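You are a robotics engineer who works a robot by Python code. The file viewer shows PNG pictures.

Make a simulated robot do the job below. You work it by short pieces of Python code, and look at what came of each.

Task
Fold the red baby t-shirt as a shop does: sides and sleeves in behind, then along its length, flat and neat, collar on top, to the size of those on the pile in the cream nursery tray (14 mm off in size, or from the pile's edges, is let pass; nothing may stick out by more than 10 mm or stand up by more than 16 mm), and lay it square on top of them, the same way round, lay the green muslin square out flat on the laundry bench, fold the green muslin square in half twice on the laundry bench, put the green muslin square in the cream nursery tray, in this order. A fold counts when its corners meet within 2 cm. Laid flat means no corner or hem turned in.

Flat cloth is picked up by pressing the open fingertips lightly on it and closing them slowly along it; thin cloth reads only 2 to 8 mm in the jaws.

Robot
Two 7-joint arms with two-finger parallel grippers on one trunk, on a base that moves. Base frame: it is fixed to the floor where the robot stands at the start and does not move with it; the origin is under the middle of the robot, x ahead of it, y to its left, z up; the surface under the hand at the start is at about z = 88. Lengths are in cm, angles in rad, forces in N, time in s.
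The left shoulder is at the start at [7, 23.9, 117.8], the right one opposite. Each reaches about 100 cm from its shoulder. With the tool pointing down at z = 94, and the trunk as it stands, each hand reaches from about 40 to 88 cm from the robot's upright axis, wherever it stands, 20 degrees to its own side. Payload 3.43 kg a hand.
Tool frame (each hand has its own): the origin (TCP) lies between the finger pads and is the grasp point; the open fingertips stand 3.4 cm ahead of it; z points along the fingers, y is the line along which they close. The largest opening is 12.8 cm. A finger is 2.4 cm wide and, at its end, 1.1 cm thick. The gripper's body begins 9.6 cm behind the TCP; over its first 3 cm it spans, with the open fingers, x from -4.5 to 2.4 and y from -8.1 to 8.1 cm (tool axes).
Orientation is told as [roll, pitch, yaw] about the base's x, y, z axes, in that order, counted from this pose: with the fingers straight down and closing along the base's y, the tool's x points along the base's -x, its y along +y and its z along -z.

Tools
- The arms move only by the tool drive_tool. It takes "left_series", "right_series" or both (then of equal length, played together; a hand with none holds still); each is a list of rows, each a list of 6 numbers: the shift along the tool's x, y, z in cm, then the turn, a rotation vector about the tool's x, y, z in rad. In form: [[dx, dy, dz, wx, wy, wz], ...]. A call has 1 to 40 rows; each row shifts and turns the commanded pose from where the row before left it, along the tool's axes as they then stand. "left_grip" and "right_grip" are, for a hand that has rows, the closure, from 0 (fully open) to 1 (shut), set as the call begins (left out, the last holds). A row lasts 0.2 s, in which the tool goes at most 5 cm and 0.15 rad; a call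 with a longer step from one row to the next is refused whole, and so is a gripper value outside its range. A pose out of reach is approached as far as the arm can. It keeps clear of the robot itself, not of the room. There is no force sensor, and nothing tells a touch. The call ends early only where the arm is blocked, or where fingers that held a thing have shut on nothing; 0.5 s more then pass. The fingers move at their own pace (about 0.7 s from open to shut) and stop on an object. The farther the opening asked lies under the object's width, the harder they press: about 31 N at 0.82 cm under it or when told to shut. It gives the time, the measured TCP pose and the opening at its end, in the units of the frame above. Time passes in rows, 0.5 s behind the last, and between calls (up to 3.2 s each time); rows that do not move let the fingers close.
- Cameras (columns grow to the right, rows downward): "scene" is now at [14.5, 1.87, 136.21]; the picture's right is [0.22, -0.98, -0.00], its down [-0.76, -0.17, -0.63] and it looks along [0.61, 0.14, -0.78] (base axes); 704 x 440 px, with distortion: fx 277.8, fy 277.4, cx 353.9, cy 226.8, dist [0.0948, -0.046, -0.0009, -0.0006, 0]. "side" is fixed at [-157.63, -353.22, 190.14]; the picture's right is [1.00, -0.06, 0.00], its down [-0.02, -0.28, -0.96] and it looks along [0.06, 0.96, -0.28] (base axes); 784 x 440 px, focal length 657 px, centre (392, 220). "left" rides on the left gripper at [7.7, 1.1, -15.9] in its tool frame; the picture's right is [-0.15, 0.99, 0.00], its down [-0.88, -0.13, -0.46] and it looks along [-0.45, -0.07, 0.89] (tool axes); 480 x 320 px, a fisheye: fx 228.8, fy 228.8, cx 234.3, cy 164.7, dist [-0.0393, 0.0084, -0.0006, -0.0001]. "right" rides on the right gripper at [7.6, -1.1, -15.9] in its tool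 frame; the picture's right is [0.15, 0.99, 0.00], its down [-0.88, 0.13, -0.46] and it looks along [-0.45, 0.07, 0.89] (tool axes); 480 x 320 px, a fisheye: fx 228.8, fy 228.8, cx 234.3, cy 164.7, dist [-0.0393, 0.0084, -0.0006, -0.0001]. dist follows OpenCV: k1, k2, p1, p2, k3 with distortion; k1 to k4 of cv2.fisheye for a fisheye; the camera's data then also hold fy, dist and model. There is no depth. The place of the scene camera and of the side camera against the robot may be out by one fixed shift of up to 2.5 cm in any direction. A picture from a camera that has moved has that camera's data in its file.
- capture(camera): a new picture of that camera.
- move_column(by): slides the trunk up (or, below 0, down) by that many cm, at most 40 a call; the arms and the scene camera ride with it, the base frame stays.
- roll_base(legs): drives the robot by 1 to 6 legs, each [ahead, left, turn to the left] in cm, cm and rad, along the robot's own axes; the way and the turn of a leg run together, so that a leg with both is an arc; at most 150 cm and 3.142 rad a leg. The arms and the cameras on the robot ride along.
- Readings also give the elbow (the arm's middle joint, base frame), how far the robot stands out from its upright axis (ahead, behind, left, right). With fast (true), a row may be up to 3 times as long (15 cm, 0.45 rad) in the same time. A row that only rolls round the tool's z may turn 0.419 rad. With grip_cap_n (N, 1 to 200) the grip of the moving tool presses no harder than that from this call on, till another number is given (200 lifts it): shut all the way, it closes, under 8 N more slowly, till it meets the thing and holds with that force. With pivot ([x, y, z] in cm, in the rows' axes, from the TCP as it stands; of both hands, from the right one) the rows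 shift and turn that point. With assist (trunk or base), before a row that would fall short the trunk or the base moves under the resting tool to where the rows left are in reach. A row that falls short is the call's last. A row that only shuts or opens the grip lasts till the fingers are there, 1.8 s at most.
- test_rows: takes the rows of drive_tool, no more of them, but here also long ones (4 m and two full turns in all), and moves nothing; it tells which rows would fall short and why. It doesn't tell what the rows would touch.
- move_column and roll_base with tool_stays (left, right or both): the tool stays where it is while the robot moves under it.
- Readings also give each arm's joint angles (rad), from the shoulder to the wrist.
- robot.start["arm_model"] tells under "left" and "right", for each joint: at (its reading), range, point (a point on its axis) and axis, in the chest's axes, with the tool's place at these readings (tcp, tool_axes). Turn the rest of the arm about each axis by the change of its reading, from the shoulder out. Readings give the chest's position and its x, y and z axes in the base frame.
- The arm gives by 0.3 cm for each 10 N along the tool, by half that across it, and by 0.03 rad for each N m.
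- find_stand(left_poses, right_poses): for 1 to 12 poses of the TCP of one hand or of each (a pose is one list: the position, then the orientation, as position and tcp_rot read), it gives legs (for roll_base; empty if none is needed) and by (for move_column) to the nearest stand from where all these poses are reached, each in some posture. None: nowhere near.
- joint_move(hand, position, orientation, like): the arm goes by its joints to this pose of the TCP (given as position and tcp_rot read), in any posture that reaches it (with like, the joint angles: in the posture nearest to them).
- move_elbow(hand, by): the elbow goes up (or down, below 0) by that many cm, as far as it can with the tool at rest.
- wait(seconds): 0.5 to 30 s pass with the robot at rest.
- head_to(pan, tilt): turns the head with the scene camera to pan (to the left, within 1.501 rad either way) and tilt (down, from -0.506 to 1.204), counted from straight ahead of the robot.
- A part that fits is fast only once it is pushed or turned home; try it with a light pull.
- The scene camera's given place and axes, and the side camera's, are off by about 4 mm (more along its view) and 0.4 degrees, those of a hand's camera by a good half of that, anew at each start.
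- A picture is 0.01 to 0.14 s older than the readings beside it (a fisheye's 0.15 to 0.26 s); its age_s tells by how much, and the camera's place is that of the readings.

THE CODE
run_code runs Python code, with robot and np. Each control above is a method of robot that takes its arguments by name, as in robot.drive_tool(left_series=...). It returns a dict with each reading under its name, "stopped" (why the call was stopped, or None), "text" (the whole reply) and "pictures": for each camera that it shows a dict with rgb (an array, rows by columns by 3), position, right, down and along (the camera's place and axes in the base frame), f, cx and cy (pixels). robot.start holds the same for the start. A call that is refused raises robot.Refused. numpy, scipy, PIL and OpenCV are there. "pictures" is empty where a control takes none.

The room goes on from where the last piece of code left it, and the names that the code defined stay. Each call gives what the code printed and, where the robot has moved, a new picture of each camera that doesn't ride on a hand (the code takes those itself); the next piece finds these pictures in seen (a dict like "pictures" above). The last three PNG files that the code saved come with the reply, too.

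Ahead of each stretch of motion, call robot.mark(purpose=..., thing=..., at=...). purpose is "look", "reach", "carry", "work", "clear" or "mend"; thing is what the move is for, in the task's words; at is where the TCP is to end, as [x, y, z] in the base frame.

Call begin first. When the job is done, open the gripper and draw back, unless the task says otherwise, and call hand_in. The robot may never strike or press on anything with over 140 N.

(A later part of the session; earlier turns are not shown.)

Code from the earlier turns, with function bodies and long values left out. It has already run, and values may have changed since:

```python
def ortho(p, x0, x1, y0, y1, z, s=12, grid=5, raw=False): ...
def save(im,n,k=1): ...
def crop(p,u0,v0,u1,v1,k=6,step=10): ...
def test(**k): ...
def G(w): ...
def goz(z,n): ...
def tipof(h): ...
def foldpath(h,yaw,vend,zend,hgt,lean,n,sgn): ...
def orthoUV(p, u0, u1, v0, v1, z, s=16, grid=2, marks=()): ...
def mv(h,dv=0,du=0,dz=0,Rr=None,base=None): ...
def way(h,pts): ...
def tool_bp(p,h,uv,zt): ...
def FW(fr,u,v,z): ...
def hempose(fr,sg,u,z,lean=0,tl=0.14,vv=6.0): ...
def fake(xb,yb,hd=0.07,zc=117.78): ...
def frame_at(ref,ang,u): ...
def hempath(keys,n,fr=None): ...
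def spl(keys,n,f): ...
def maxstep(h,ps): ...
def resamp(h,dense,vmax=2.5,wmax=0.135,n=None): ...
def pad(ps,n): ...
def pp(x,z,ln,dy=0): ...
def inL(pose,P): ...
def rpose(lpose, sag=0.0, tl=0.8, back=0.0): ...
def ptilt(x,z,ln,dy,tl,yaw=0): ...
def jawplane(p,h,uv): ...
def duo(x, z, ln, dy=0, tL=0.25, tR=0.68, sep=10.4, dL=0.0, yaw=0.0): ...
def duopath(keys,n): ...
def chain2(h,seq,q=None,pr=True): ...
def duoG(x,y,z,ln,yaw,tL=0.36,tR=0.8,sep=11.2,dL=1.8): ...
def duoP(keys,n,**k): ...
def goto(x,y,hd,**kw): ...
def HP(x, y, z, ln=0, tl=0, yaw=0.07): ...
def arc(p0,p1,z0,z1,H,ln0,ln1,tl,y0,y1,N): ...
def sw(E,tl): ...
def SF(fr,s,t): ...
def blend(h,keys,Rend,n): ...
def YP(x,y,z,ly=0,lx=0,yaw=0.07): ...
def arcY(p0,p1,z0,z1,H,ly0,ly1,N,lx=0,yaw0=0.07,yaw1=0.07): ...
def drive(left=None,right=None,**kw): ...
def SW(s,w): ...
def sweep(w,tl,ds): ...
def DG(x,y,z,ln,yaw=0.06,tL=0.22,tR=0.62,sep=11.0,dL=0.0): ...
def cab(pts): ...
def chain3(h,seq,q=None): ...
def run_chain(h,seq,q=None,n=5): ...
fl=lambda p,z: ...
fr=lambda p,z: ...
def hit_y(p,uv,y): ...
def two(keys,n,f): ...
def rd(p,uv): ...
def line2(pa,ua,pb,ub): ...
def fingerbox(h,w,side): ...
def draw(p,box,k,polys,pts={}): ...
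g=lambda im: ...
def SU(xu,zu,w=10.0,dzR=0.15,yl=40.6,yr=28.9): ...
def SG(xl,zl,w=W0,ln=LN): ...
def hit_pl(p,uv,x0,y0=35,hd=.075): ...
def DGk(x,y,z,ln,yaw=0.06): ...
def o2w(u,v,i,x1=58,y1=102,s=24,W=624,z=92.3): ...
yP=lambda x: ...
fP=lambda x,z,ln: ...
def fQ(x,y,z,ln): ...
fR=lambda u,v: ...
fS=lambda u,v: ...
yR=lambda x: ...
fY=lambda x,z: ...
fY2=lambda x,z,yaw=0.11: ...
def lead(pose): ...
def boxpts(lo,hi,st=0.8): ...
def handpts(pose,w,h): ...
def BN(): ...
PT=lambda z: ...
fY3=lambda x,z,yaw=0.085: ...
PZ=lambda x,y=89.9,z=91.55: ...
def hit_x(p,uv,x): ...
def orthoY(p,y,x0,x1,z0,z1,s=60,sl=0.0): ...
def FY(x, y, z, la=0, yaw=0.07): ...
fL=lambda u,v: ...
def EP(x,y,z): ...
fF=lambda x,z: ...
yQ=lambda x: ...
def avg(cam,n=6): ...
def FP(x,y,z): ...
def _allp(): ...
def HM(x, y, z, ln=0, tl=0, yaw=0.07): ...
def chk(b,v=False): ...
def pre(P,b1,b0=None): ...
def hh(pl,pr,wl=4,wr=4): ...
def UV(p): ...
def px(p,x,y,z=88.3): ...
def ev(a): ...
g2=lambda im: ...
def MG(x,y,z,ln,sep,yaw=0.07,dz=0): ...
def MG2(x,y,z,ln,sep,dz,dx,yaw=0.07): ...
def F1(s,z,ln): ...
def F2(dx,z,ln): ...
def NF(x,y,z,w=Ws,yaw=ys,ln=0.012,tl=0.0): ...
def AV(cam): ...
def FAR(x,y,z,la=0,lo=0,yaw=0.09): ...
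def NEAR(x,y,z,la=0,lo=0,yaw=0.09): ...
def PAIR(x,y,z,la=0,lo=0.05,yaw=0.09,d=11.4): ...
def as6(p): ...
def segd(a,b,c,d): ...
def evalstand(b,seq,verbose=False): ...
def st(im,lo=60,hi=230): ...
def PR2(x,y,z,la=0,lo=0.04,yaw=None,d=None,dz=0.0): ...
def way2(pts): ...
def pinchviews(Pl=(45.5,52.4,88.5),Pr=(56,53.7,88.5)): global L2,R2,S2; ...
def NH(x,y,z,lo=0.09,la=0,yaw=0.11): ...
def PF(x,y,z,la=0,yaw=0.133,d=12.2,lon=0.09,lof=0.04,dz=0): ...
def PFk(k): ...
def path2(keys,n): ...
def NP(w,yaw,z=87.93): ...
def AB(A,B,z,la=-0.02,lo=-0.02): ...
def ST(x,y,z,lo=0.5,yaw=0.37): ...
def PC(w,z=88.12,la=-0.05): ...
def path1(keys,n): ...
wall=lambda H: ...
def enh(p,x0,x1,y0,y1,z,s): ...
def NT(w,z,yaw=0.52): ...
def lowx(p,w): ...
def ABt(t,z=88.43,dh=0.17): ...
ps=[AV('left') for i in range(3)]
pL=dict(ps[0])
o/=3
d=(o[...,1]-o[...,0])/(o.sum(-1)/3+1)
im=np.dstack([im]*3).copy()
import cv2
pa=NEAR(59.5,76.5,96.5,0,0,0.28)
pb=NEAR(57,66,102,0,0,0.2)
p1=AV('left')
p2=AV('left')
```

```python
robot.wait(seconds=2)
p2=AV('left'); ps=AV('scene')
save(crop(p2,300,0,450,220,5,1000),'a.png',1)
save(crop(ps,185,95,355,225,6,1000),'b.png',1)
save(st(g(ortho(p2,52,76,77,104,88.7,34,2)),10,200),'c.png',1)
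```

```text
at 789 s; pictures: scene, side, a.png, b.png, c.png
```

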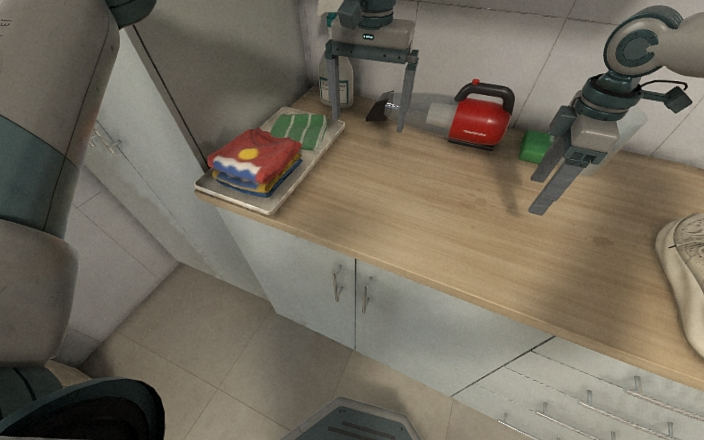

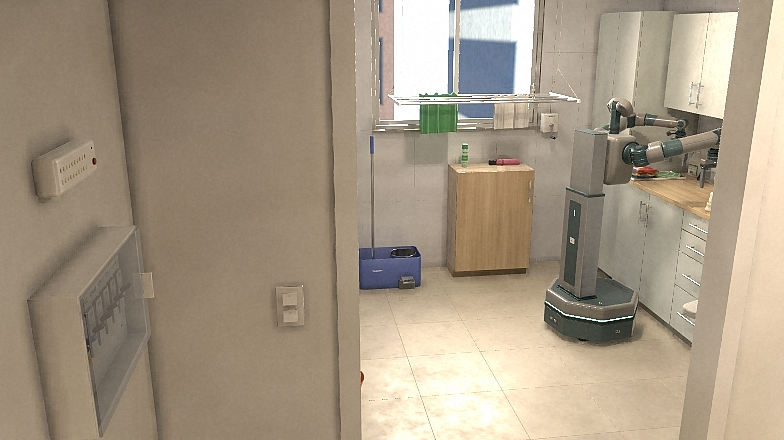

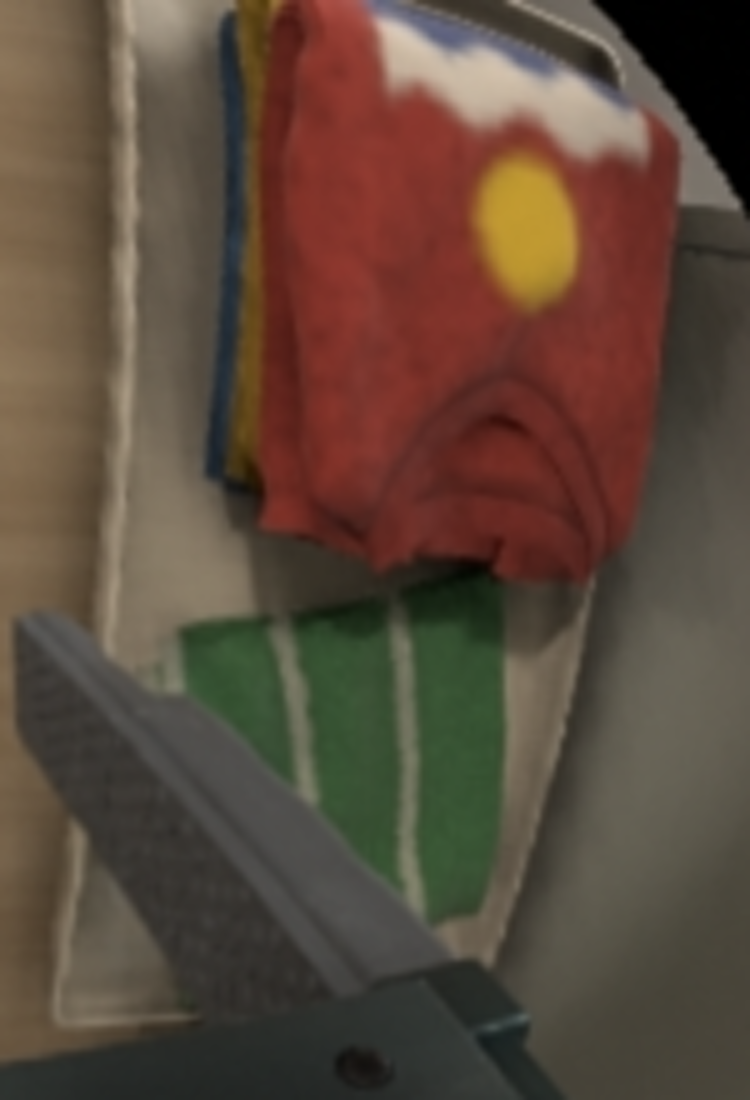

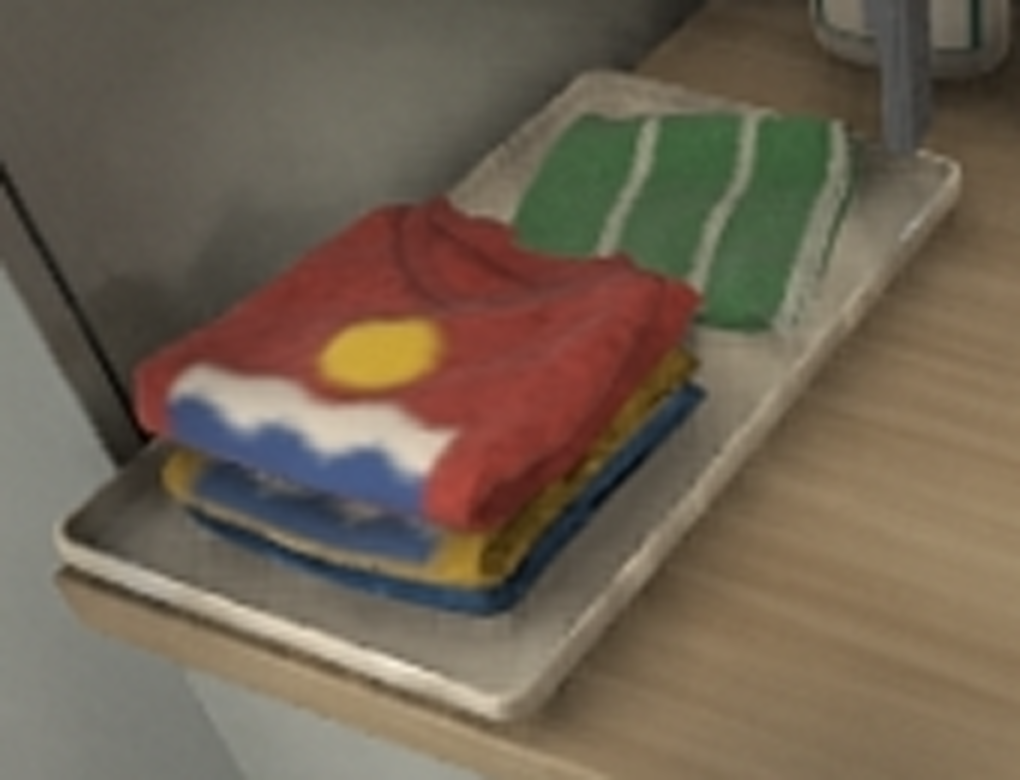

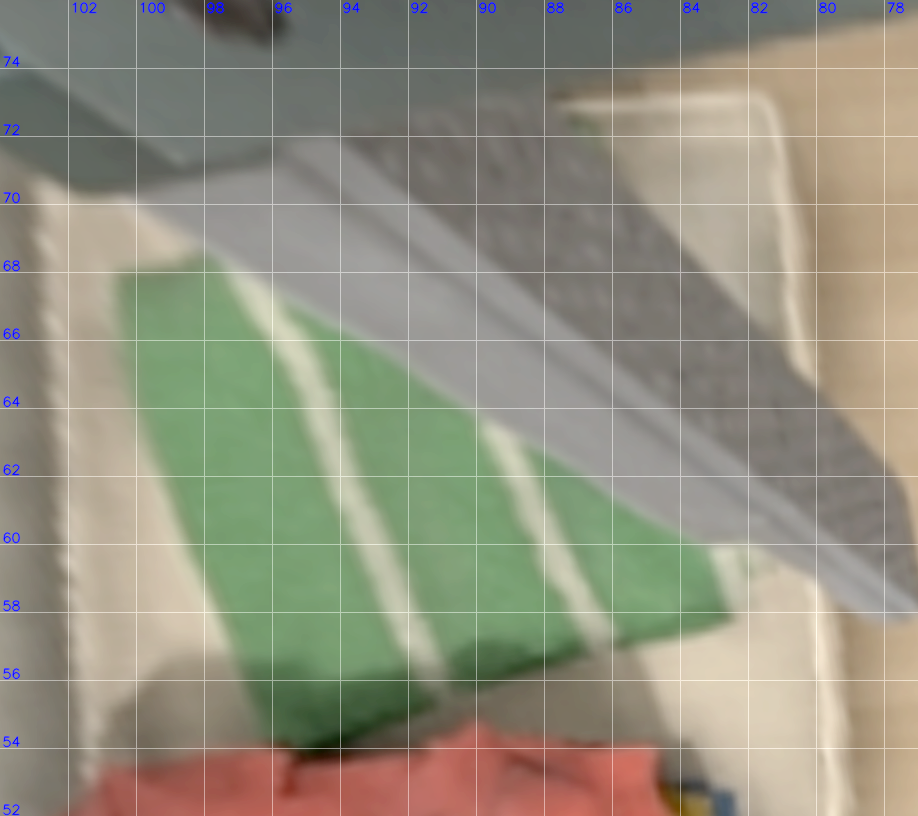

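Request:
hand_in()

```text
Handed in.
```

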